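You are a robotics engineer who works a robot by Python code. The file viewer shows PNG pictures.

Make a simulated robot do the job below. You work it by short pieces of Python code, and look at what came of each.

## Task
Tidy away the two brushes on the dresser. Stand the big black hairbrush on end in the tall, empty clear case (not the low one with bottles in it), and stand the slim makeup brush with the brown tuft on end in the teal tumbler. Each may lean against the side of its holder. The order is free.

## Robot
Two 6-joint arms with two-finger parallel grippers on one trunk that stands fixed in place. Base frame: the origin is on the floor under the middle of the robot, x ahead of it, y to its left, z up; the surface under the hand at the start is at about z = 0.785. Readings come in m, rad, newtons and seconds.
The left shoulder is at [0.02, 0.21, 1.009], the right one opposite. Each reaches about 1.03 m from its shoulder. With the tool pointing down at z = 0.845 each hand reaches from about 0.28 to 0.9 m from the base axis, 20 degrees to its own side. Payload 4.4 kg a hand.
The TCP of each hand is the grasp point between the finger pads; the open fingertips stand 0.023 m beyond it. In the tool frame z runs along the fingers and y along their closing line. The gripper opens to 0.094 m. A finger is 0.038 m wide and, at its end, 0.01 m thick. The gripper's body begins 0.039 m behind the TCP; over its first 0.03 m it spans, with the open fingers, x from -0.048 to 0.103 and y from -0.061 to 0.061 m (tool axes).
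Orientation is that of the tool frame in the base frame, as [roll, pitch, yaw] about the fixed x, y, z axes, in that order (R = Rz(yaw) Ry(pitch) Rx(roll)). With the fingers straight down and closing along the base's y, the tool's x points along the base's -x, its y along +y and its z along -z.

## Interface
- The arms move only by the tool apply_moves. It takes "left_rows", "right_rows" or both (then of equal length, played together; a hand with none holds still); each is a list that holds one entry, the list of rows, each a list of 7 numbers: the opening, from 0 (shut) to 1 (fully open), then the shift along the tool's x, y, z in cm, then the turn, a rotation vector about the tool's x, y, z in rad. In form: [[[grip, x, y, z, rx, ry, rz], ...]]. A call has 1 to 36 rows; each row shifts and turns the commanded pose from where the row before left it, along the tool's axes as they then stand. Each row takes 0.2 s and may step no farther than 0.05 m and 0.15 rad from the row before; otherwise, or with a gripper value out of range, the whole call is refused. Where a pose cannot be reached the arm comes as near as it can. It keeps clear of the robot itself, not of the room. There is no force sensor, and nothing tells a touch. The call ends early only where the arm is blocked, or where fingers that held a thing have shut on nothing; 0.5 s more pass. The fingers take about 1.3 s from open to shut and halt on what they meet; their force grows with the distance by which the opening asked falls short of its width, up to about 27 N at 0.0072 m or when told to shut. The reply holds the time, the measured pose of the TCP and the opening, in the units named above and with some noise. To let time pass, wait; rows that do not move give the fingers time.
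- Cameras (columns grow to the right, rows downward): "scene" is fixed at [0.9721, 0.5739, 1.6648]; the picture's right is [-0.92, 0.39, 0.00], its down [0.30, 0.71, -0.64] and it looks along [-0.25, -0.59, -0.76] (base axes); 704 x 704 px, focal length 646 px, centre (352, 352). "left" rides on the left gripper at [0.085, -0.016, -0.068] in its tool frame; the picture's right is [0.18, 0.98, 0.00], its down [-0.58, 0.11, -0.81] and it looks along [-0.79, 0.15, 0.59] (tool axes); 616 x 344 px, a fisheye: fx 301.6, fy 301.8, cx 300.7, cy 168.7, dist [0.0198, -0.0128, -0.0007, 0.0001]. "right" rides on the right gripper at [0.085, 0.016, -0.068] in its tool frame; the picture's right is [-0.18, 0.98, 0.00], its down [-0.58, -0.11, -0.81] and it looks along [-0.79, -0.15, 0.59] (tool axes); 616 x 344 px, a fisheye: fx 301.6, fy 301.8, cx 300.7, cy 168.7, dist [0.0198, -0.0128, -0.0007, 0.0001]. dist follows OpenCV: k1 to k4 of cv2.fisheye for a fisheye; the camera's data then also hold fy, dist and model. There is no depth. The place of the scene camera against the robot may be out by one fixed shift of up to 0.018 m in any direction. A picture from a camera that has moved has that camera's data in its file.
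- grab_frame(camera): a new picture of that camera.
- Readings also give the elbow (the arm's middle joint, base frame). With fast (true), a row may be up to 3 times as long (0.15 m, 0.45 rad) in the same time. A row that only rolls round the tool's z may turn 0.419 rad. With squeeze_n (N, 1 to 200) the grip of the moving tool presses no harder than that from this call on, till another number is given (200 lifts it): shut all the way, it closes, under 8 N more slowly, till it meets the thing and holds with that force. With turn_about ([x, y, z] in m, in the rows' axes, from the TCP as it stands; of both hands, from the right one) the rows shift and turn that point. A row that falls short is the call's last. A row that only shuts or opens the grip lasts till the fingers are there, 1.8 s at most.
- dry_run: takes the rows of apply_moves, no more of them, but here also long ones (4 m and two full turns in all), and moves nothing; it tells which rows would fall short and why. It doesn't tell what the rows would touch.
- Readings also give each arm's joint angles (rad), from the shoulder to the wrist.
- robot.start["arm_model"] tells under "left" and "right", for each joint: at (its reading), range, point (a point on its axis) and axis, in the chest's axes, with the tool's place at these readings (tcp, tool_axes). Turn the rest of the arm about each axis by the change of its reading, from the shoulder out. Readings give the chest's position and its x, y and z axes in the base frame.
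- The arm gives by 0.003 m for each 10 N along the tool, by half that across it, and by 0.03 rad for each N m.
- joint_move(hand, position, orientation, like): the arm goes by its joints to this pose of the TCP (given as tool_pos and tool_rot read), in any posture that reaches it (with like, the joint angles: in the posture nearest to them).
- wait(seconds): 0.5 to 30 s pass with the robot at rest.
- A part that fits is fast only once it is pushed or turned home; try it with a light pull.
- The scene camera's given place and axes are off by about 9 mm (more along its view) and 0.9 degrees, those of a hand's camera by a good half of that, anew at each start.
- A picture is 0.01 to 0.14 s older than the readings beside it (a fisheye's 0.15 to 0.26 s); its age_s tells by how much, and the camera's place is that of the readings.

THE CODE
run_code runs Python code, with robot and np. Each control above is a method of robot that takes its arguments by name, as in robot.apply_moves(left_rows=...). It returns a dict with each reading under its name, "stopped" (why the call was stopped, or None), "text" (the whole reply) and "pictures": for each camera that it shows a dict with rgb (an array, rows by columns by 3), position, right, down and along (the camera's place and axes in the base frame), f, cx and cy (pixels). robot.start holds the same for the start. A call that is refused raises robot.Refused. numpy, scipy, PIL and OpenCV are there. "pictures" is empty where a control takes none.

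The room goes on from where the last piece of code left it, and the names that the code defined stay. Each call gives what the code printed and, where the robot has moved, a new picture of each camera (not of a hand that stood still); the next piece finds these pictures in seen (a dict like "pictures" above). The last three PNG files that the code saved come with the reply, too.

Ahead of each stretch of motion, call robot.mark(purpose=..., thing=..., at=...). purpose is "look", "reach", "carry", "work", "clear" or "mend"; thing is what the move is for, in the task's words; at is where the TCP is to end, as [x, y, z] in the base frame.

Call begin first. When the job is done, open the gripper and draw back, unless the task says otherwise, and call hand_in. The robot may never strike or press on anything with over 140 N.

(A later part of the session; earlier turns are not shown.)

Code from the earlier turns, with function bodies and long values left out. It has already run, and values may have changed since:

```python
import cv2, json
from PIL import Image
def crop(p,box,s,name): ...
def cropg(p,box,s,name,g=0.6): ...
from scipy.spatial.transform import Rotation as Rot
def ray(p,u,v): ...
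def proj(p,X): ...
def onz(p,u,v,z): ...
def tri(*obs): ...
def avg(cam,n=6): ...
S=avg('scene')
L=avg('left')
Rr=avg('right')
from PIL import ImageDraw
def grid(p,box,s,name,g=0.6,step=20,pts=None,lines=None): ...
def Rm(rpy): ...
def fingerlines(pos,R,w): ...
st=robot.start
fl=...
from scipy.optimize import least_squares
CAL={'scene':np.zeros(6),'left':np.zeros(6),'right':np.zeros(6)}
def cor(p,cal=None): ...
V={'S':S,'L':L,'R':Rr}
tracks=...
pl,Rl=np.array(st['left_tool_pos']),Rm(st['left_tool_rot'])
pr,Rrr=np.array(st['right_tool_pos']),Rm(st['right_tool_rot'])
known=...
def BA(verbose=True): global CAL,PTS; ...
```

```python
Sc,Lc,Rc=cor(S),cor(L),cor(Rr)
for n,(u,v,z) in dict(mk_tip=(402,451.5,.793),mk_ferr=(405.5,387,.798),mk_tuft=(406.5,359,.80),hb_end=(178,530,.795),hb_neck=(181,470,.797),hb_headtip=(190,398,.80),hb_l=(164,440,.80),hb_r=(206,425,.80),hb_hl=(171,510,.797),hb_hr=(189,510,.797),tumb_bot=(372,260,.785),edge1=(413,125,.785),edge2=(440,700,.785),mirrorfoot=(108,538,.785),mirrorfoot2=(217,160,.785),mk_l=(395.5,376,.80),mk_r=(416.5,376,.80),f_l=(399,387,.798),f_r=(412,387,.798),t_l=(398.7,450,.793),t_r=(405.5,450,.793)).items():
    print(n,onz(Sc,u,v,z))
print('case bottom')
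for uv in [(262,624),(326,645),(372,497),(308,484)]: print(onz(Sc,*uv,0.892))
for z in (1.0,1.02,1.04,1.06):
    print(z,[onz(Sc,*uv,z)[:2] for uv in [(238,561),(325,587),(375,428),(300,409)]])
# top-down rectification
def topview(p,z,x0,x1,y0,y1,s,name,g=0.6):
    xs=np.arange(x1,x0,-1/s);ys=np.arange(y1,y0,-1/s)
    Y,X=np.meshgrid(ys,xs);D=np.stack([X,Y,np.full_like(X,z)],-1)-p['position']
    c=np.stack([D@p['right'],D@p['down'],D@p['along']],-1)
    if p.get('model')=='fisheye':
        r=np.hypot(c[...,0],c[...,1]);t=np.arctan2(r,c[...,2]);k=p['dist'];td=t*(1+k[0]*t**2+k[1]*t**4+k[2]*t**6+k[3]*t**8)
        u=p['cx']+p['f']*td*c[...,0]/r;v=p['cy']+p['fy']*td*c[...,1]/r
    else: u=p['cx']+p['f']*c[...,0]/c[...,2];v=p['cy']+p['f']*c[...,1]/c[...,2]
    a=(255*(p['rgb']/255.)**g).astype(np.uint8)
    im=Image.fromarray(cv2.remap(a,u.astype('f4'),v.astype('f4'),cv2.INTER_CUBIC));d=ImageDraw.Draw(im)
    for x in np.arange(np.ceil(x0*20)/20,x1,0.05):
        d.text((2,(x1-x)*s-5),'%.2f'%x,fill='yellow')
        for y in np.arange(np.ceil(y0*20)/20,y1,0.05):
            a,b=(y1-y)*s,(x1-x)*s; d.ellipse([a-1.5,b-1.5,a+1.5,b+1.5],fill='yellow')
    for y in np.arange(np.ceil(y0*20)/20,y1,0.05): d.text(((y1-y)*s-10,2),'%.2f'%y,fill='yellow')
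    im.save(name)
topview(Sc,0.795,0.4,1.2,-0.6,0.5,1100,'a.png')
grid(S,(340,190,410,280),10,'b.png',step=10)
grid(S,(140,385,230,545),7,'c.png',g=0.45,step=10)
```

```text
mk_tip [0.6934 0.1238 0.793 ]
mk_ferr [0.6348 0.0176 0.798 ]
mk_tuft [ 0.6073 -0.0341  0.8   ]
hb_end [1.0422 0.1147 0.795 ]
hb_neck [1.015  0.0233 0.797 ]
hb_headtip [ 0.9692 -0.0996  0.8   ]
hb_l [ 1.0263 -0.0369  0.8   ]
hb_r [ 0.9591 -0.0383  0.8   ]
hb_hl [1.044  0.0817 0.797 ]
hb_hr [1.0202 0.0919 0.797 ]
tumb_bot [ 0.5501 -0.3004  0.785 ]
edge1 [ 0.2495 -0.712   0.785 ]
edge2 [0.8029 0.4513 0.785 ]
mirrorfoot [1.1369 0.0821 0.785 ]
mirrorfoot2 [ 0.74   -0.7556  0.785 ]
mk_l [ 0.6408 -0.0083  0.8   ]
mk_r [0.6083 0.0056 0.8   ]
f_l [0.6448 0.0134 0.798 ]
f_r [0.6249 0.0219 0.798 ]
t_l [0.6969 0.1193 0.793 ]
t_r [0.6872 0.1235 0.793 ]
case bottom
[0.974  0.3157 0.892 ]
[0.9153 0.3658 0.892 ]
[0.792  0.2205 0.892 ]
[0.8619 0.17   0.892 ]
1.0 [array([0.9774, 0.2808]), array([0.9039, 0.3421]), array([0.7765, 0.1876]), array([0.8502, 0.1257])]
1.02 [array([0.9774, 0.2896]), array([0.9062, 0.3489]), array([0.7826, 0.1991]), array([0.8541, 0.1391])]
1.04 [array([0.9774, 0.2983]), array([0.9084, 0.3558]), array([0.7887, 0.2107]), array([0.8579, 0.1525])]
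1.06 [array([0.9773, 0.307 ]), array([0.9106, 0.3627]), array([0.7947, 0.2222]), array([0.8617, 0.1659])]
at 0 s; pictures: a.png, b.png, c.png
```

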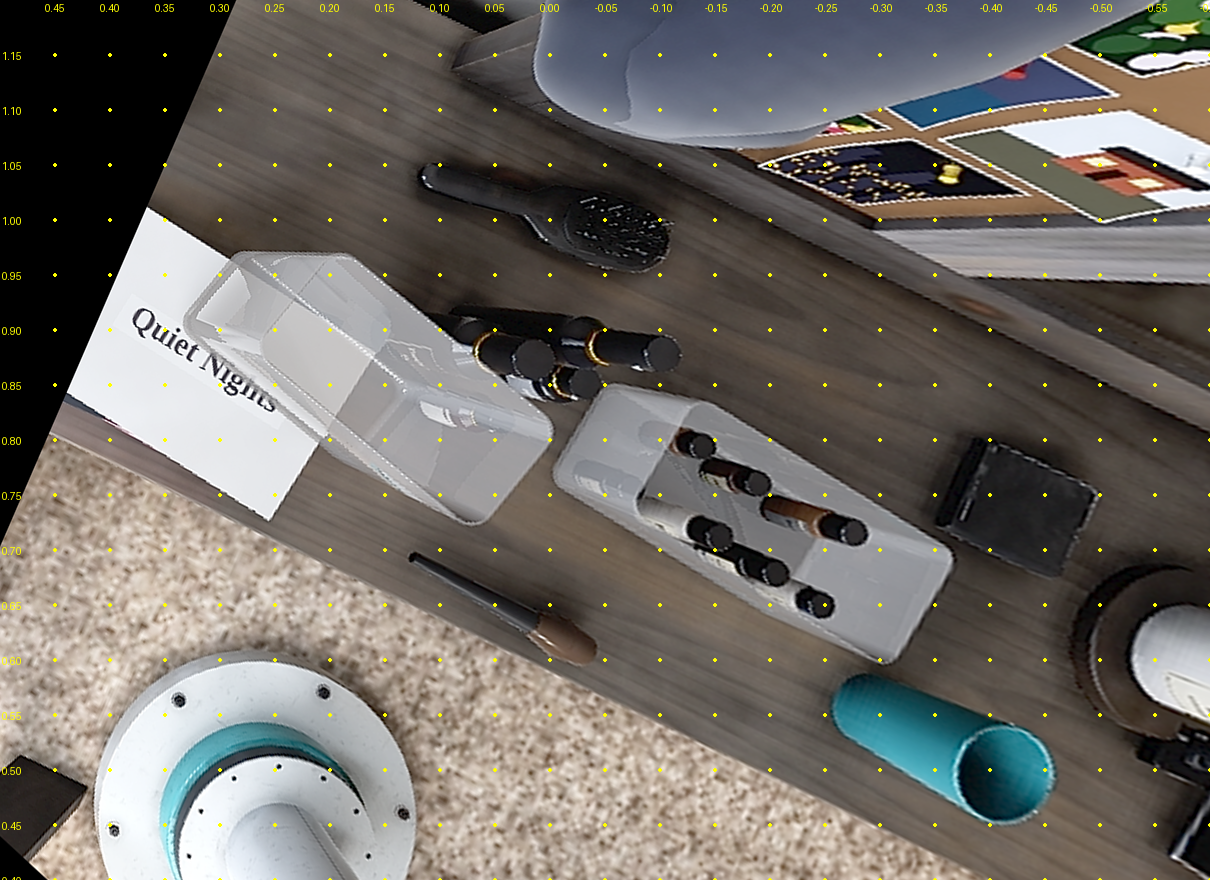

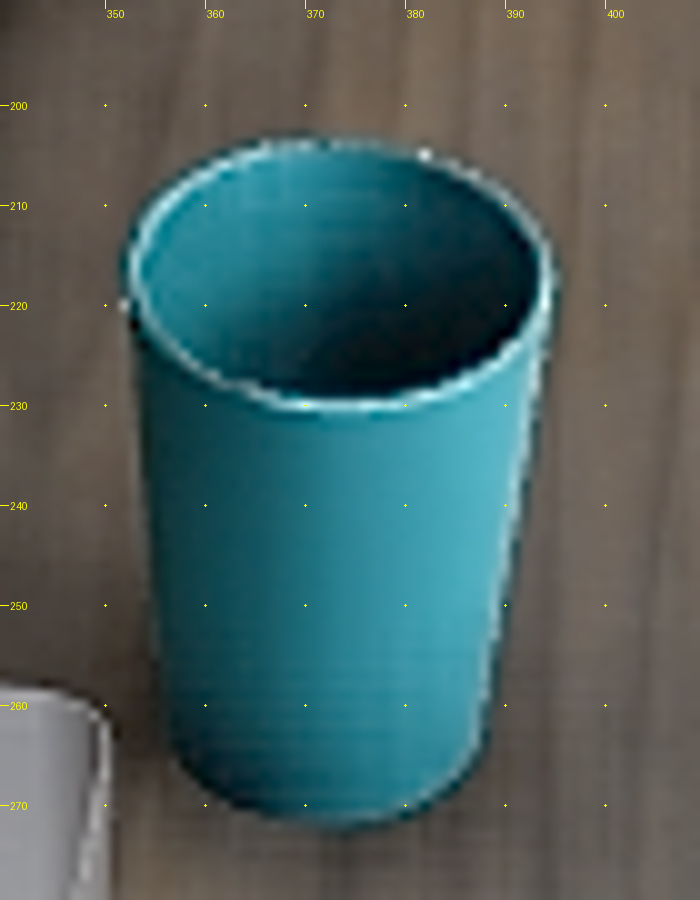

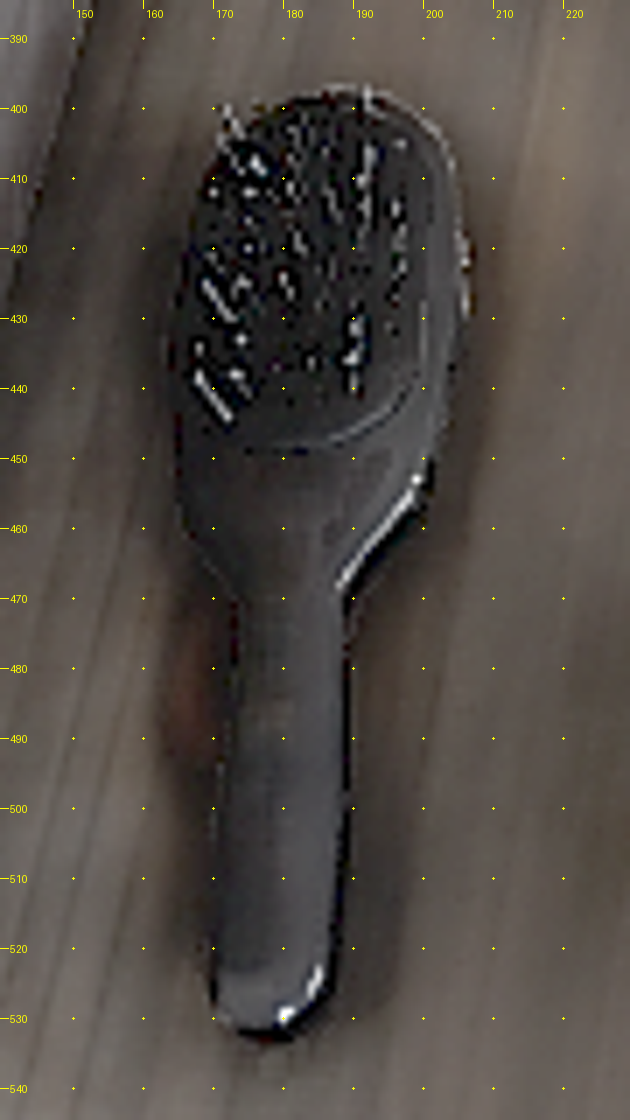

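```python
AM=st['arm_model'];CH=np.array([0,0,1.009])
def fk(q,hand='right',full=False):
    m=AM[hand];R=np.eye(3);t=np.zeros(3);pts=[];axs=[];Ts=[]
    for i in range(7):
        p=np.array(m['point'][i]);a=np.array(m['axis'][i]);pts.append(R@p+t+CH);axs.append(R@a)
        if np.linalg.norm(a)>0:
            Ri=Rot.from_rotvec(a/np.linalg.norm(a)*(q[i]-m['at'][i])).as_matrix()
            t=R@(p-Ri@p)+t;R=R@Ri
        Ts.append((R,t+CH))
    P=R@np.array(m['tcp'])+t+CH;Rt=R@np.array(m['tool_axes']).T
    return (P,Rt,pts,axs,Ts) if full else (P,Rt)
print(fk(st['right_joint angles']))
for e in (0.035,0.1,0.2,0.3,0.4,0.5,0.7):
    q=list(AM['right']['at']);q[3]=e;P,Rt,pts,axs,_=fk(q,full=True);print(e,np.linalg.norm(pts[5]-pts[1]))
print('low',tri((Sc,291.5,257),(Rc,341,30),(Lc,6,78)),tri((Sc,261,358),(Rc,461,87)),tri((Sc,329,364),(Rc,499,45)),tri((Sc,349,261),(Lc,8,35)))
def rrect(c,ang,hl,hw,r,z,n=6):
    u=np.array([np.cos(ang),np.sin(ang)]);v=np.array([-u[1],u[0]]);out=[]
    for k,(a,b) in enumerate([(1,1),(-1,1),(-1,-1),(1,-1)]):
        for t in np.linspace(k*np.pi/2,(k+1)*np.pi/2,n):
            out.append(np.r_[np.array(c)+u*(a*(hl-r)+r*np.cos(t))+v*(b*(hw-r)+r*np.sin(t)),z])
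    return out+[out[0]]
def circ(c,r,ax=(0,0,1),n=32):
    ax=np.array(ax,float);ax/=np.linalg.norm(ax);u=np.cross(ax,[0.3,0.5,0.1]);u/=np.linalg.norm(u);v=np.cross(ax,u)
    return [np.array(c)+r*(u*np.cos(t)+v*np.sin(t)) for t in np.linspace(0,2*np.pi,n+1)]
P,Rt,pts,axs,_=fk(st['left_joint angles'],'left',True)
ln=[[pts[1],pts[3]],[pts[4],pts[5]],[pts[5],P],[pts[5],pts[5]+0.06*axs[5]],circ(pts[5]+0.05*axs[5],0.045,axs[5]),circ(pts[5]+0.08*axs[4],0.045,axs[4]),circ(pts[5]+0.15*axs[4],0.04,axs[4])]
grid(Sc,(500,0,704,380),3,'a.png',lines=ln,g=0.7)
print(proj(Sc,pts[5]+0.05*axs[5]),proj(Sc,pts[5]+0.06*axs[5]))
```

```text
(array([ 0.6047, -0.3008,  1.2088]), array([[-1.    ,  0.0003, -0.0001],
       [ 0.0003,  1.    , -0.0009],
       [ 0.0001, -0.0009, -1.    ]]))
0.035 0.842763441058428
0.1 0.8453875343365611
0.2 0.8477125668613208
0.3 0.8479574139881773
0.4 0.8461214301977134
0.5 0.8422094568597338
0.7 0.8282043043423502
low (array([ 0.7247, -0.2676,  0.886 ]), [0.0037, 0.0015, 0.0046]) (array([ 0.8507, -0.0638,  0.8868]), [0.0005, 0.0005]) (array([ 0.7608, -0.01  ,  0.8901]), [0.002, 0.002]) (array([ 0.6384, -0.2127,  0.8895]), [0.0018, 0.0018])
[620.5512 205.635 ] [622.0667 212.632 ]
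at 0 s; pictures: a.png
```

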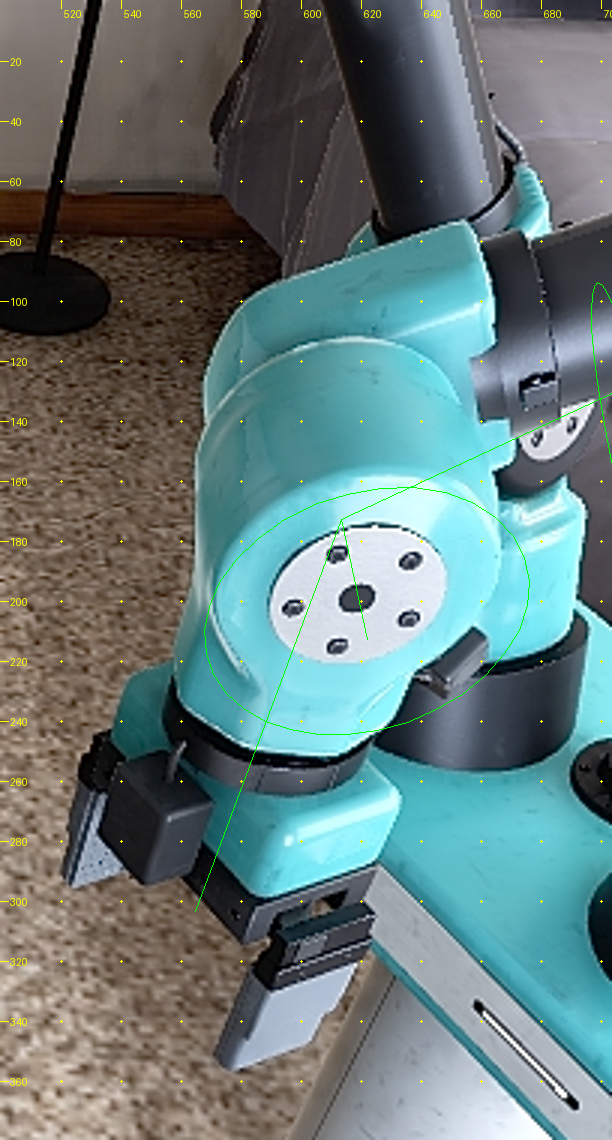

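```python
def dist_curve(p,curve,uv):
    Q=np.array([proj(p,X) for X in curve]);A=Q[:-1];B=Q[1:];d=B-A
    t=np.clip(((np.array(uv)-A)*d).sum(1)/np.maximum((d*d).sum(1),1e-12),0,1)
    return np.linalg.norm(A+t[:,None]*d-uv,axis=1).min()
def fit_tumb(zt=0.785):
    top=[(352,217),(395,218),(372,203.2),(374,230.8),(358,207.3),(389,208.3),(358,227),(389,227.3)]
    bot=[(372.5,272.3),(356.3,262),(388.3,262),(361,269.3),(384,269)]
    def r(x): return [dist_curve(Sc,circ((x[0],x[1],x[2]),x[3],n=64),uv) for uv in top]+[dist_curve(Sc,circ((x[0],x[1],zt+0.001),x[4],n=64),uv) for uv in bot]
    s=least_squares(r,[0.55,-0.3,0.9,0.039,0.031],x_scale=0.01);print(s.x,np.round(s.fun,1));return s.x
TU=fit_tumb()
def fit_case(zb):
    top=[(296,420),(306,412),(335,418),(362,425),(371.5,436),(362,472),(345,526),(328,578),(316,584),(280,574),(250,565),(242.5,554),(256,518),(274,477)]
    bot=[(262,619),(270,627),(295,635),(320,641.5),(331,634),(345,590),(364,525),(368,505)]
    def r(x): return [dist_curve(Sc,rrect(x[:2],x[2],x[3],x[4],x[5],x[6]),uv) for uv in top]+[dist_curve(Sc,rrect(x[:2],x[2],x[3]-x[7],x[4]-x[7],x[5],zb),uv) for uv in bot]+[dist_curve(Lc,rrect(x[:2],x[2],x[3]-x[7],x[4]-x[7],x[5],zb),uv) for uv in [(260,163),(275,153),(296,145)]]
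    s=least_squares(r,[0.883,0.26,0.87,0.095,0.045,0.014,1.04,0.003],x_scale=0.01);print(s.x,np.round(s.fun,1));return s.x
CA=fit_case(0.892)
def caselines(x,zb=0.892): return [rrect(x[:2],x[2],x[3],x[4],x[5],x[6]),rrect(x[:2],x[2],x[3]-x[7],x[4]-x[7],x[5],zb)]
grid(Sc,(230,400,430,660),4,'a.png',g=1.0,lines=caselines(CA))
grid(Lc,(230,100,430,240),5,'b.png',g=1.0,lines=caselines(CA))
grid(Rc,(516,30,616,230),5,'c.png',g=1.0,lines=caselines(CA))
```

```text
[ 0.5523 -0.2962  0.8963  0.0403  0.0321] [0.  0.3 0.3 0.2 0.2 0.4 0.4 0.  0.  0.5 0.4 0.  0.1]
[0.8877 0.2709 0.8833 0.0895 0.0424 0.0125 1.0716 0.0001] [0.3 0.3 0.1 0.3 0.7 0.7 0.6 0.4 0.1 0.3 0.4 0.  0.3 0.9 0.2 0.4 0.7 0.2
 1.2 0.2 0.1 1.6 0.4 0.5 2.2]
at 0 s; pictures: a.png, b.png, c.png
```

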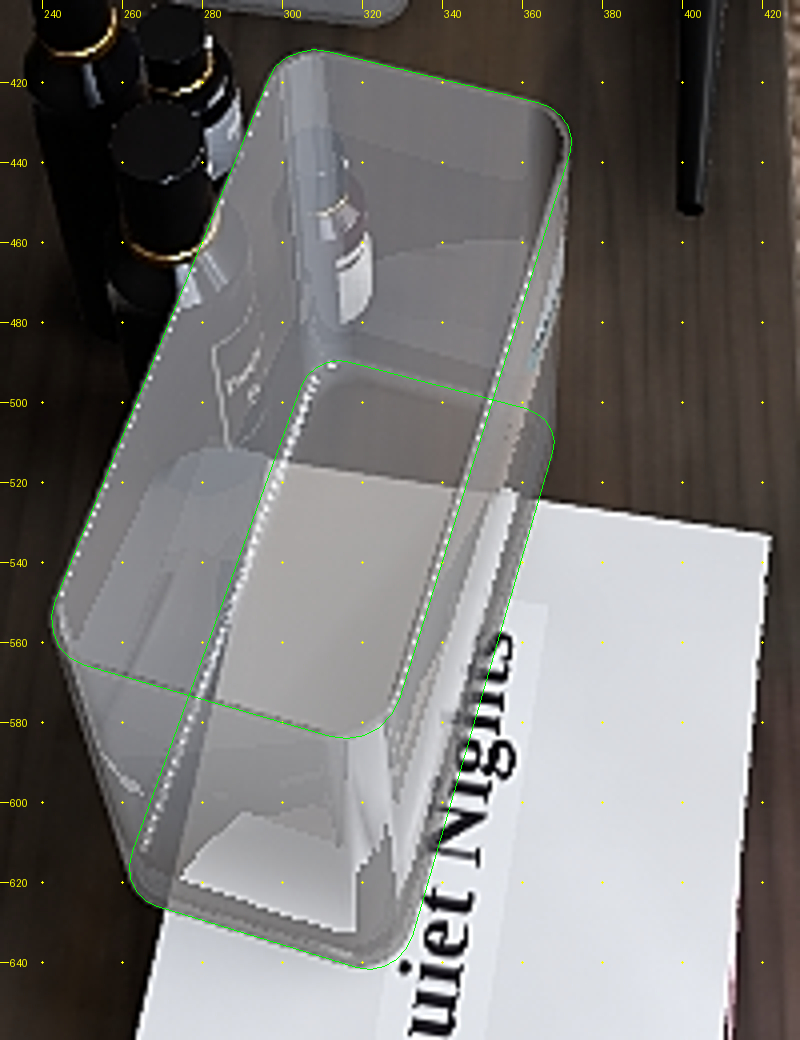

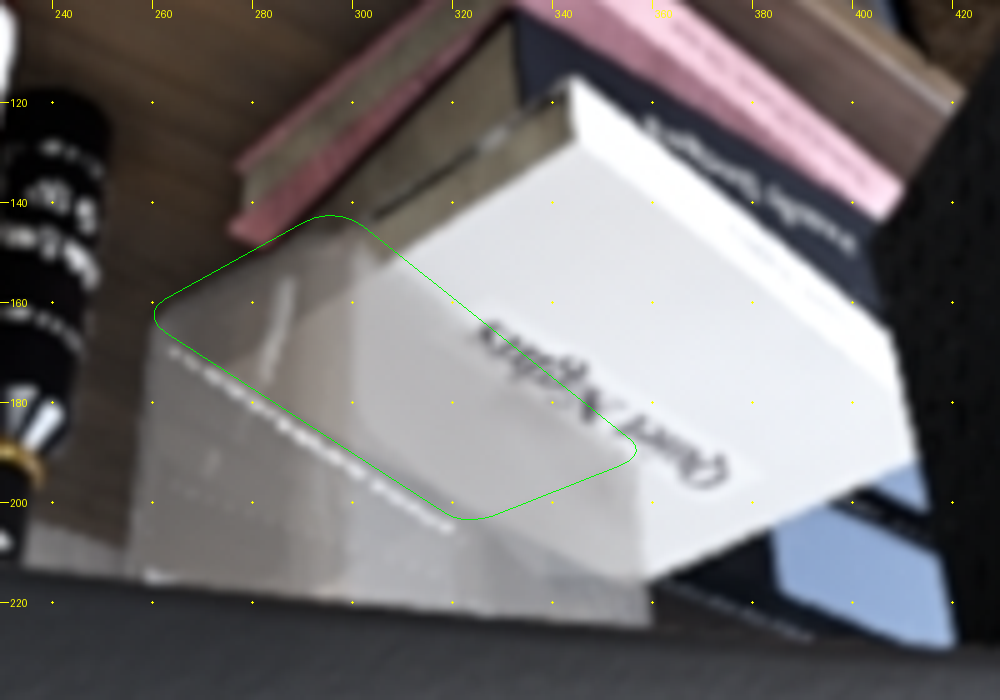

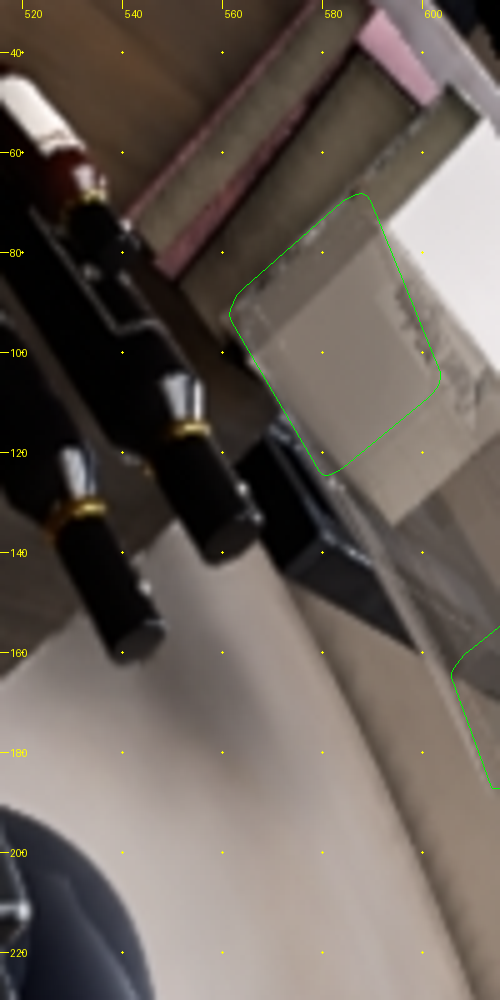

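```python
from scipy.interpolate import PchipInterpolator, CubicSpline
from scipy.spatial.transform import Slerp, RotationSpline
d2r=np.pi/180
def tool(head,pitch,camtop):
    h=np.array([np.cos(head*d2r),np.sin(head*d2r),0]);up=np.array([0,0,1.])
    z=np.cos(pitch*d2r)*h-np.sin(pitch*d2r)*up; x=np.sin(pitch*d2r)*h+np.cos(pitch*d2r)*up
    if not camtop: x=-x
    return np.array([x,np.cross(z,x),z]).T
IDX=[0,1,3,4,5,6]
def ik(P,R,q0,hand):
    rg=np.array(AM[hand]['range'])[IDX]
    def f(x):
        q=np.zeros(7);q[IDX]=x;p,r=fk(q,hand);return np.r_[p-P,0.3*Rot.from_matrix(r@R.T).as_rotvec()]
    lo=rg[:,0].copy();lo[2]=0.27
    s=least_squares(f,np.clip(np.array(q0)[IDX],lo+1e-4,rg[:,1]-1e-4),bounds=(lo,rg[:,1]));q=np.zeros(7);q[IDX]=s.x
    return q,np.linalg.norm(s.fun)
CMD={h:(np.array(st[h+'_tool_pos']),Rm(st[h+'_tool_rot'])) for h in('left','right')}
Q={h:np.array(st[h+'_joint angles']) for h in('left','right')}
GR={'left':1.0,'right':1.0}
def path(hand,wps,vs=0.035,vr=0.13,start=None,ease=True,nmin=2):
    """wps: list of (P,R,grip); smooth path from the commanded pose"""
    s0=start or (*CMD[hand],GR[hand]); W=[s0]+list(wps)
    Ps=np.array([w[0] for w in W]);Rs=Rot.from_matrix([w[1] for w in W]);G=[w[2] for w in W]
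    seg=[max(np.linalg.norm(Ps[i+1]-Ps[i])/vs,(Rs[i].inv()*Rs[i+1]).magnitude()/vr,1e-3) for i in range(len(W)-1)]
    T=np.r_[0,np.cumsum(seg)];fp=PchipInterpolator(T,Ps);fr=RotationSpline(T,Rs) if len(W)>2 else Slerp(T,Rs)
    tt=np.linspace(0,T[-1],600);pp=fp(tt);rr=fr(tt)
    c=np.r_[0,np.cumsum(np.maximum(np.linalg.norm(np.diff(pp,axis=0),axis=1)/vs,(rr[:-1].inv()*rr[1:]).magnitude()/vr)+1e-9)]
    n=nmin
    while True:
        w=np.minimum(1,np.minimum(np.arange(1,n+1)*0.5,np.arange(n,0,-1)*0.36)) if ease else np.ones(n)
        if w.sum()>=c[-1]: break
        n+=1
    ts=np.clip(np.interp(np.cumsum(w)/w.sum()*c[-1],c,tt),0,T[-1])
    return [(fp(t),fr(t).as_matrix(),float(np.interp(t,T,G))) for t in ts]
def rows_of(hand,ps,start=None):
    P,R=(start or CMD[hand])[:2];rows=[]
    for p,r,g in ps:
        rows.append([float(np.clip(g,0,1))]+(100*R.T@(p-P)).tolist()+Rot.from_matrix(R.T@r).as_rotvec().tolist());P,R=p,r
    return rows
def check(hand,ps,q0=None,every=3):
    q=Q[hand] if q0 is None else q0;qs=[]
    for i,(p,r,g) in enumerate(ps):
        q1,e=ik(p,r,q,hand);dq=np.abs(q1-q).max();q=q1;qs.append(q)
        if i%every==0 or i==len(ps)-1 or e>1e-3: print(i,p.round(3),'wr',(p-0.177*r[:,2]).round(3),q[IDX].round(2),'err %.4f dq %.2f'%(e,dq))
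    return qs
def show(hand,r):
    P,R=CMD[hand];p=np.array(r[hand+'_tool_pos']);Rr_=Rm(r[hand+'_tool_rot']);Q[hand]=np.array(r[hand+'_joint angles'])
    print(hand,'t',r['t'],'stopped',r['stopped'],'pos',p,'err mm',(1000*(p-P)).round(1),'rot',Rot.from_matrix(Rr_@R.T).as_rotvec().round(3),'w',r[hand+'_grip_width'])
def go(hand,ps):
    global LAST
    r=robot.apply_moves(**{hand+'_rows':[rows_of(hand,ps)]}) if not KW else robot.apply_moves(**{hand+'_rows':[rows_of(hand,ps)]},**KW)
    CMD[hand]=ps[-1][:2];GR[hand]=ps[-1][2];LAST=r;show(hand,r)
    if r['stopped']: print(r['text'])
    return r
KW={}
print('cap',tri((Sc,75,503),(Rc,520,192)),tri((Sc,128,420),(Rc,545,220)))
# key poses
for name,hand,P,R,q0 in [
 ('mk grasp','left',[0.642,0.031,0.816],tool(61,65,False),Q['left']),
 ('mk place-119','left',[0.555,-0.29,0.91],tool(-119,40,True),[-1,0.5,0,1.2,-1,1,2]),
 ('mk place-90','left',[0.555,-0.29,0.91],tool(-90,40,True),[-1,0.5,0,1.2,-1,1,2]),
 ('drag0','right',[0.975,-0.073,0.85],tool(20,38,True),[0,1.2,0,0.6,0,0.5,2.5]),
 ('drag0','right',[0.975,-0.073,0.85],tool(20,38,True),[0,1.2,0,0.6,0,0.5,-2.5]),
 ('grasp','right',[0.92,-0.12,0.817],tool(55,50,True),[0,1.2,0,0.6,0,0.5,2.5]),
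 ('grasp','right',[0.92,-0.12,0.817],tool(55,50,True),[0,1.2,0,0.6,0,0.5,-2.5]),
 ('place','right',[0.838,0.21,1.105],tool(50.6,32,False),[0,1.2,0,0.6,0,0.5,0]),
 ]:
    q,e=ik(np.array(P),R,q0,hand);print(name,q.round(2),round(e,4))
```

```text
cap (array([1.123 , 0.1357, 0.9708]), [0.0097, 0.0097]) (array([1.0389, 0.1217, 1.0803]), [0.0013, 0.0013])
mk grasp [-0.4   1.02  0.    1.84 -1.2   0.83  2.51] 0.0
mk place-119 [-0.62  1.15  0.    1.21  0.72  0.99  1.29] 0.0
mk place-90 [-0.64  1.05  0.    1.44  0.96  0.51  1.39] 0.0
drag0 [-0.16  1.4   0.    0.63 -0.25  0.28  3.  ] 0.0028
drag0 [-0.16  1.36  0.    0.78 -0.53  0.18 -3.  ] 0.0068
grasp [-0.05  1.43  0.    0.4   0.27  0.92  2.05] 0.0
grasp [ 0.11  1.4   0.    0.6  -2.76 -0.82 -1.35] 0.0
place [-0.54  1.13  0.    0.76  0.2   0.5  -0.6 ] 0.0
at 0 s; pictures: none, as the robot has not moved
```

```python
mk_tip=np.array([0.6945,0.126,0.792]);mk_b=np.array([0.635,0.018,0.799]);a=(mk_tip-mk_b);a/=np.linalg.norm(a)
Rg=tool(61.1,65,False);c1=mk_tip-0.108*a;c1[2]=0.788
Pg=c1-Rg@[0.019,0,0.023];Ppre=Pg-0.07*Rg[:,2];print(Pg,Ppre)
ps=path('left',[(Ppre,Rg,0.6)])
check('left',ps)
print(robot.dry_run(left_rows=[rows_of('left',ps)])['text'])
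robot.mark(purpose='reach',thing='makeup brush',at=Pg.tolist())
r=go('left',ps)
```

```text
[0.6461 0.0381 0.8169] [0.6318 0.0122 0.8803]
0 [0.546 0.182 1.111] wr [0.542 0.18  1.288] [-0.35  0.35  1.89 -0.4   1.05  0.63] err 0.0000 dq 0.09
3 [0.574 0.126 1.035] wr [0.552 0.107 1.209] [-0.4   0.5   1.98 -0.65  0.85  1.25] err 0.0000 dq 0.22
6 [0.603 0.07  0.959] wr [0.569 0.029 1.127] [-0.44  0.69  1.97 -0.93  0.8   1.9 ] err 0.0000 dq 0.21
9 [0.628 0.019 0.889] wr [ 0.592 -0.044  1.051] [-0.47  0.9   1.86 -1.06  0.87  2.37] err 0.0000 dq 0.11
10 [0.632 0.012 0.88 ] wr [ 0.596 -0.053  1.041] [-0.48  0.93  1.84 -1.07  0.89  2.42] err 0.0000 dq 0.05
every row is in reach
left t 2.9 stopped None pos [0.632  0.0136 0.8797] err mm [ 0.2  1.4 -0.6] rot [ 0.001 -0.001 -0.   ] w 0.0581
at 3 s; pictures: scene, left
```

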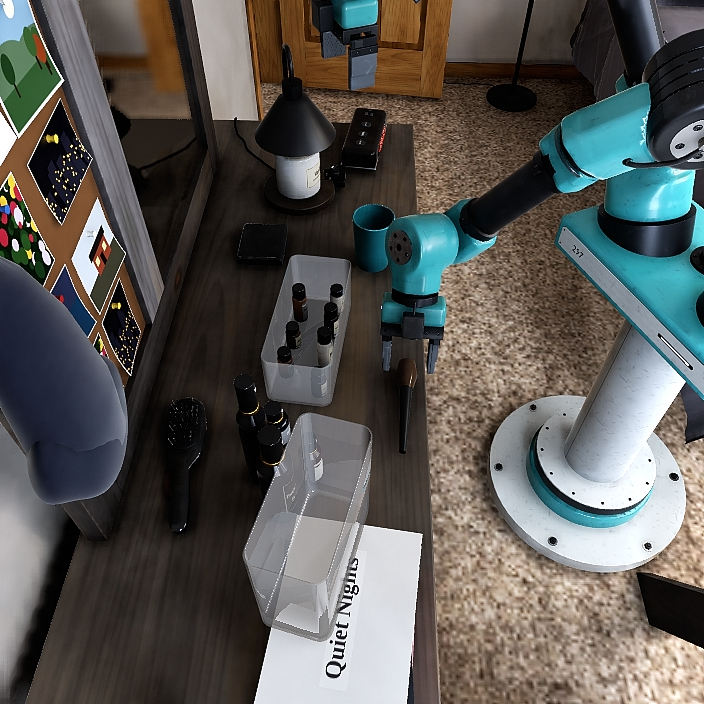

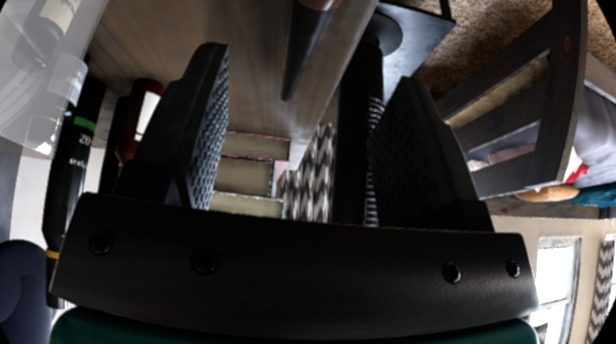

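```python
def snap(cam,name,n=6):
    p=avg(cam,n);p['cam']=cam;V[name]=p;return p
L1=snap('left','L1');S1=snap('scene','S1')
p1,R1=np.array(r['left_tool_pos']),Rm(r['left_tool_rot']);w1=r['left_grip_width']
fl=fingerlines(p1,R1,w1)
grid(cor(L1),(180,0,440,200),4.5,'a.png',g=0.5,pts=[mk_tip,mk_b,PTS['book']],lines=fl)
grid(cor(L1),(0,0,330,300),3.5,'b.png',g=0.5,pts=[PTS[k] for k in ['T1r','T2r','T4','book','E','T3']],lines=fl)
grid(cor(S1),(360,320,460,470),7,'c.png',g=0.5,pts=[mk_tip,mk_b],lines=fl,step=10)
```

```text
at 3 s; pictures: a.png, b.png, c.png
```

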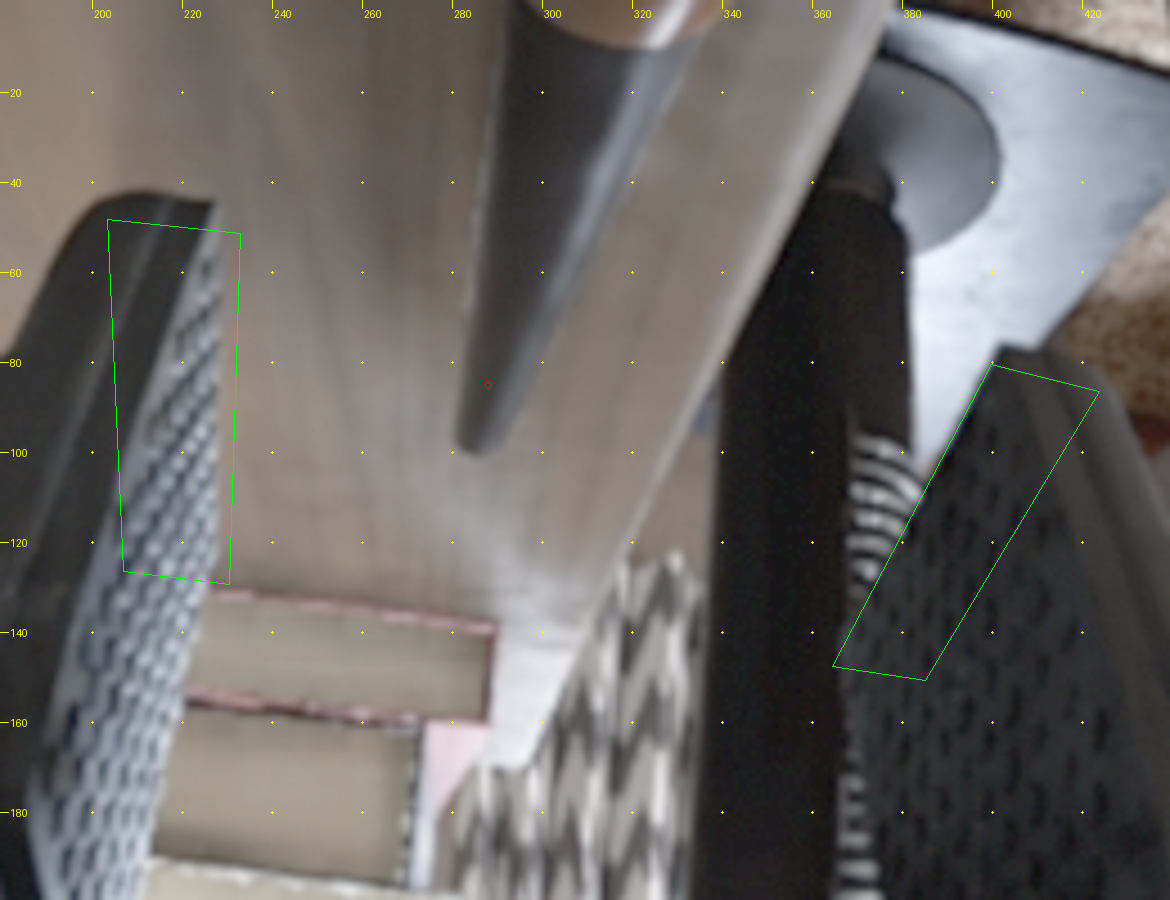

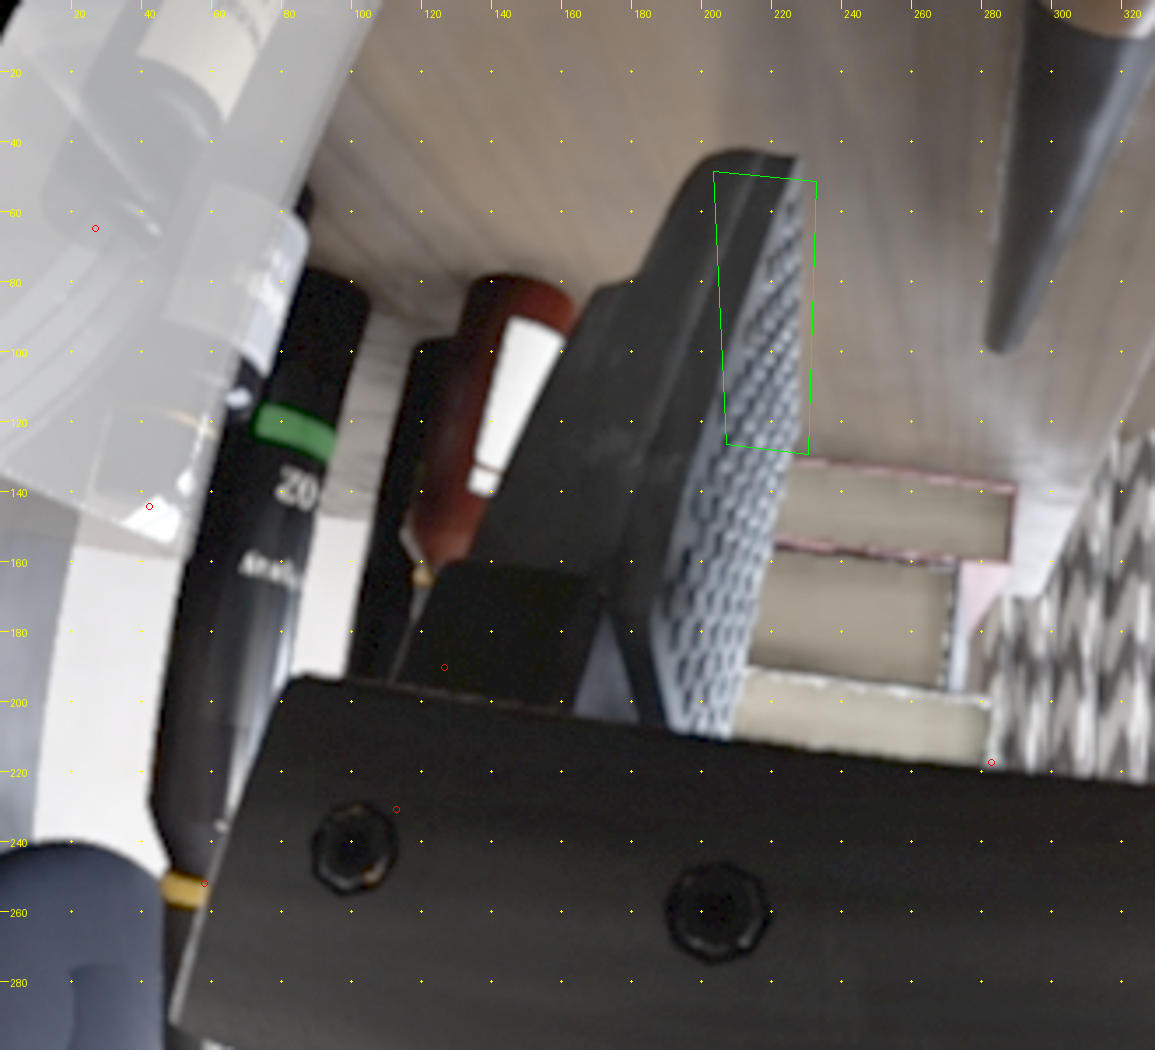

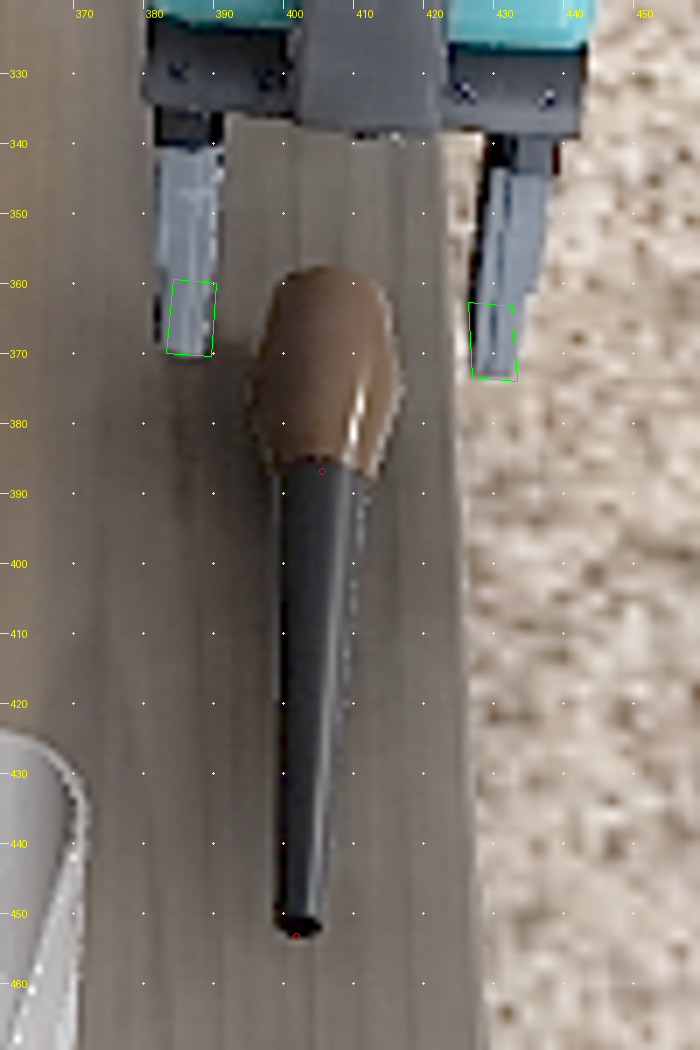

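```python
tracks['mktip']['L1']=(286,97.5);tracks['T1r']['L1']=(55.5,253.5)
tracks['pinkb']=dict(L=(339.5,80),R=(583,24),L1=(290,138))
tracks['whiteb']=dict(L=(343.5,115),R=(606,47),L1=(283,199.5))
tracks['mkb_top']=dict(S=(405.8,384.8),L1=(316,9.5))
known+=[('S1',p1+R1@[-.019,-w1/2,.023],(389.3,370.6),1),('S1',p1+R1@[-.019,w1/2,.023],(427,373.3),1),
('L1',p1+R1@[.019,-w1/2,.023],(228,44),3),('L1',p1+R1@[.019,w1/2,.023],(401.5,76),3),('L1',p1+R1@[-.019,w1/2,.023],(366,144),3)]
BA()
Sc,Lc,Rc=cor(S),cor(L),cor(Rr);L1c=cor(L1)
for z in (0.795,0.80,0.805): print(z,onz(L1c,291,10,z),onz(L1c,331,17,z),onz(Sc,399,390,z),onz(Sc,412,390,z))
```

```text
{'scene': array([-0.0072, -0.0003,  0.005 , -0.0075,  0.0138,  0.0058]), 'left': array([-0.0014,  0.0032,  0.0165, -0.007 , -0.0079, -0.0081]), 'right': array([-0.0003, -0.0024, -0.0002,  0.002 ,  0.0032, -0.0078])}
A [ 0.738  -0.2088  0.8626] {'S': [-0.6, 0.4], 'R': [0.3, -0.7], 'L': [-0.7, 0.3]}
B [ 0.7715 -0.1533  0.8355] {'S': [-0.2, 0.5], 'R': [0.2, -0.2], 'L': [-0.8, 0.0]}
C [ 0.8048 -0.0982  0.8451] {'S': [-0.1, -0.1], 'R': [0.1, -0.1]}
D [ 0.7352 -0.0928  0.868 ] {'S': [0.0, 0.0], 'R': [-0.0, 0.0]}
E [ 0.7685 -0.0388  0.8447] {'S': [-0.3, -0.1], 'R': [0.2, -0.3]}
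T1 [0.9034 0.069  1.0165] {'S': [0.0, 0.0], 'R': [-0.0, 0.0]}
T1r [0.9032 0.0682 0.9635] {'S': [-0.0, -0.1], 'R': [0.2, 1.0], 'L': [-1.1, -0.1], 'L1': [0.8, -0.5]}
T2 [0.8952 0.134  0.9817] {'S': [0.3, 0.1], 'R': [-0.3, 0.3]}
T2r [0.896  0.1342 0.9347] {'S': [-0.0, -0.4], 'R': [-0.4, 0.3], 'L': [0.7, -0.2]}
T3 [0.8629 0.0186 0.8679] {'S': [-0.3, -0.1], 'R': [0.2, -0.3]}
T4 [0.8365 0.1018 0.8901] {'S': [-0.3, -0.2], 'R': [0.2, -0.3], 'L': [0.2, 0.0]}
book [0.7576 0.2898 0.8928] {'S': [-2.0, -0.4], 'R': [1.2, -0.5], 'L': [1.0, -0.5]}
hbend [1.0416 0.114  0.7958] {'S': [0.4, 0.2], 'R': [-0.5, 0.8]}
mktip [0.6961 0.1294 0.8027] {'S': [0.4, 0.2], 'L': [-0.2, 0.2], 'L1': [-0.0, -0.1]}
knot [ 0.921  -0.3723  0.8107] {'S': [0.6, 1.1], 'R': [-0.3, 0.7], 'L': [-0.7, 0.2]}
pinkb [0.7586 0.2908 0.7845] {'L': [-0.0, 0.5], 'R': [-0.2, -0.4], 'L1': [0.1, -0.0]}
whiteb [0.7592 0.2901 0.8692] {'L': [-0.0, 1.1], 'R': [-0.6, -0.9], 'L1': [0.3, -0.0]}
mkb_top [0.6375 0.0235 0.8125] {'S': [0.4, -0.0], 'L1': [-0.1, -0.0]}
[('S', [-0.1, 0.3]), ('S', [0.5, -0.4]), ('S', [-0.2, -0.4]), ('S', [-0.1, -0.6]), ('S', [1.2, 1.3]), ('S', [-0.3, -0.2]), ('S', [-0.4, -0.2]), ('S', [0.2, 0.0]), ('L', [0.5, -3.1]), ('L', [-1.6, -5.3]), ('L', [-1.3, 0.8]), ('R', [1.1, -1.2]), ('R', [3.1, 1.3]), ('R', [-2.1, -1.3]), ('R', [-1.3, 1.8]), ('S1', [0.4, -0.2]), ('S1', [-0.0, 0.1]), ('L1', [2.3, 3.9]), ('L1', [-0.7, 1.1]), ('L1', [-0.9, 1.8])]
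0.795 [0.6574 0.0395 0.795 ] [0.6384 0.0498 0.795 ] [0.6464 0.0173 0.795 ] [0.6265 0.0258 0.795 ]
0.8 [0.6548 0.0343 0.8   ] [0.6367 0.0442 0.8   ] [0.6483 0.0205 0.8   ] [0.6285 0.0289 0.8   ]
0.805 [0.6522 0.0291 0.805 ] [0.635  0.0385 0.805 ] [0.6502 0.0236 0.805 ] [0.6306 0.0321 0.805 ]
at 3 s; pictures: none, as the robot has not moved
```

```python
mk_tip=np.array([0.6961,0.1294,0.8025]);mk_b=np.array([0.6375,0.0235,0.802]);a=(mk_tip-mk_b);a/=np.linalg.norm(a)
c1=mk_tip-0.110*a;c1[2]=0.7905
Pg=c1-Rg@[0.019,0,0.023];print(Pg)
ps=path('left',[(Pg,Rg,0.55)],vs=0.025)+[(Pg,Rg,0.0)]
robot.mark(purpose='reach',thing='makeup brush',at=Pg.tolist())
KW=dict(squeeze_n=15);r=go('left',ps);KW={}
```

```text
[0.6465 0.0397 0.8194]
left t 5.7 stopped None pos [0.6478 0.0389 0.8201] err mm [ 1.3 -0.8  0.7] rot [0.002 0.    0.001] w 0.0274
at 6 s; pictures: scene, left
```

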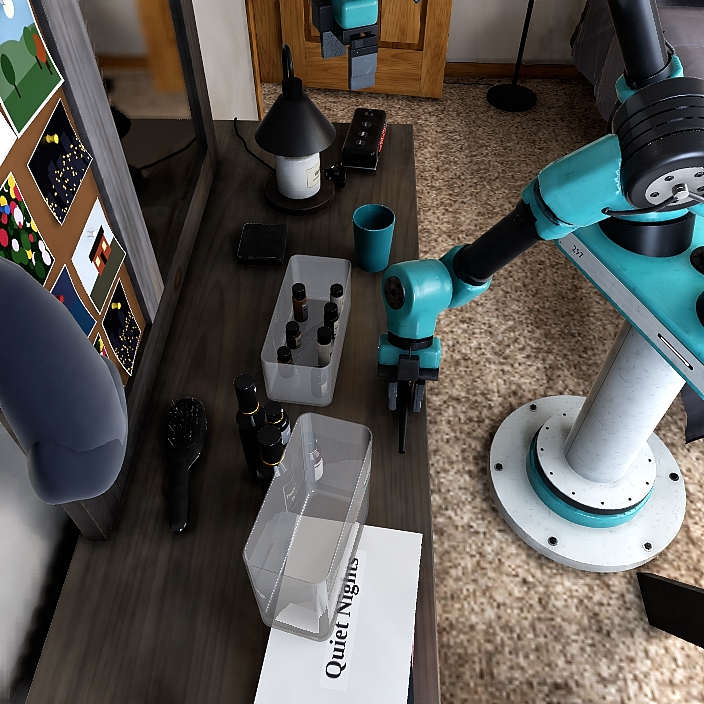

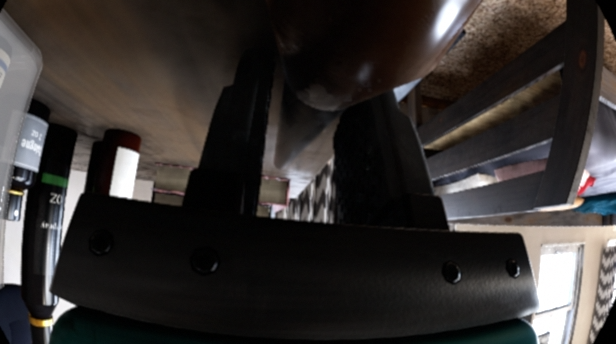

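```python
g=robot.grab_frame(camera='left');print(g['text'])
L2=snap('left','L2');S2=snap('scene','S2')
grid(cor(L2),(180,0,500,240),3.5,'a.png',g=0.4,pts=[mk_tip,mk_b])
grid(cor(S2),(360,350,460,470),7,'c.png',g=0.45,pts=[mk_tip,mk_b],step=10)
```

```text
taken
at 6 s; pictures: a.png, c.png
```

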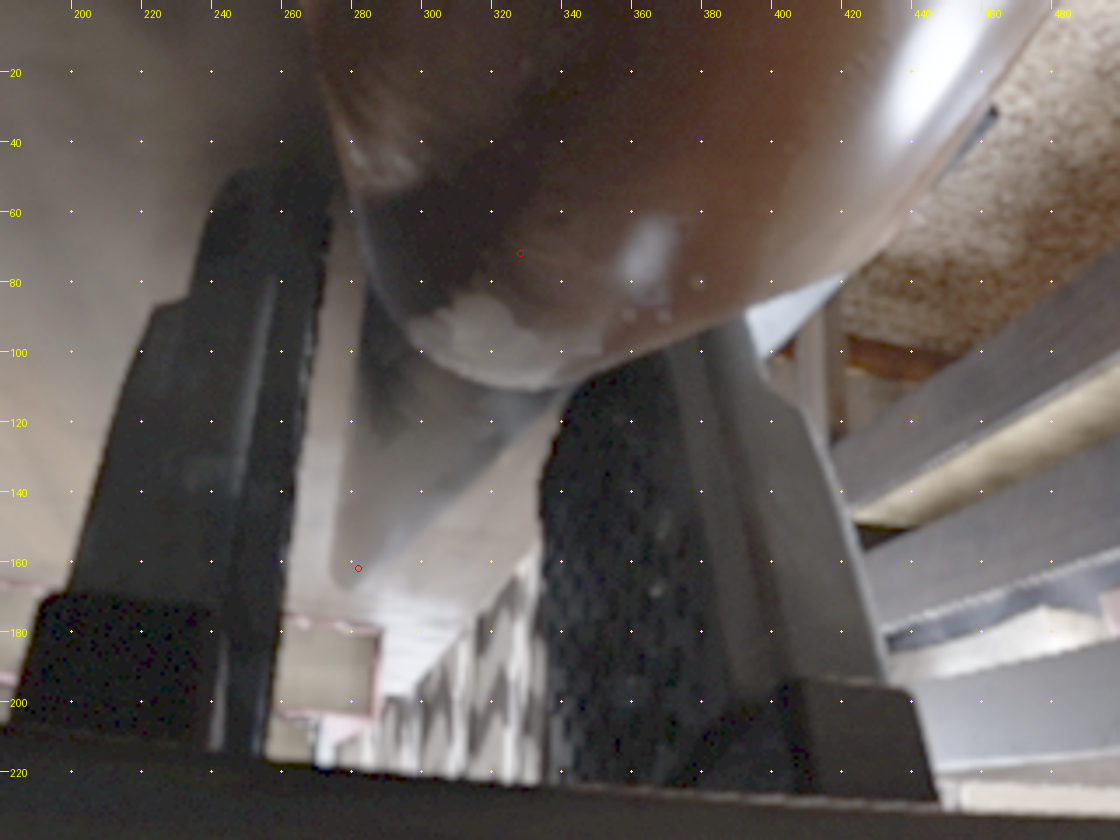

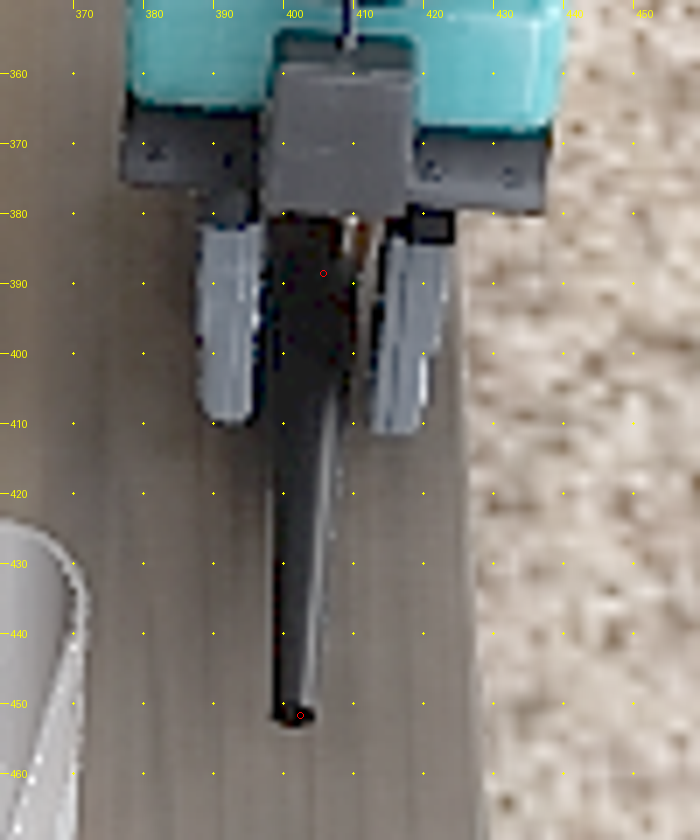

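```python
tipT=Rg.T@(mk_tip-Pg);tipT[1]=0;bT=Rg.T@(mk_b-Pg);bT[1]=0;print(tipT,bT)
TU=fit_tumb(0.785)
Rp=tool(-92,33,True);c2=np.array([TU[0],TU[1],TU[2]-0.013])-0.005*np.array([np.cos(-92*d2r),np.sin(-92*d2r),0])*-1
Pp=c2-Rp@[-0.019,0,0.023];print(Pp,'tip',Pp+Rp@tipT)
robot.mark(purpose='carry',thing='makeup brush',at=Pp.tolist())
ps=path('left',[(Pg+[0,-0.003,0.035],tool(61.1,70,False),0.0)],vs=0.02)
r=go('left',ps)
L3=snap('left','L3',3);P,R=CMD['left']
grid(cor(L3),(180,0,500,240),3,'a.png',g=0.5,pts=[P+R@tipT,P+R@bT])
```

```text
[-0.0858  0.      0.0586] [0.0241 0.     0.0079]
[ 0.5523 -0.2957  0.8964  0.0403  0.0321] [0.  0.3 0.3 0.2 0.2 0.4 0.4 0.  0.  0.5 0.4 0.  0.2]
[ 0.5524 -0.2918  0.9118] tip [ 0.5523 -0.2942  0.808 ]
left t 6.8 stopped None pos [0.6473 0.036  0.8574] err mm [ 0.8 -0.7  3. ] rot [-0.003  0.002 -0.001] w 0.0274
at 7 s; pictures: scene, left, a.png
```

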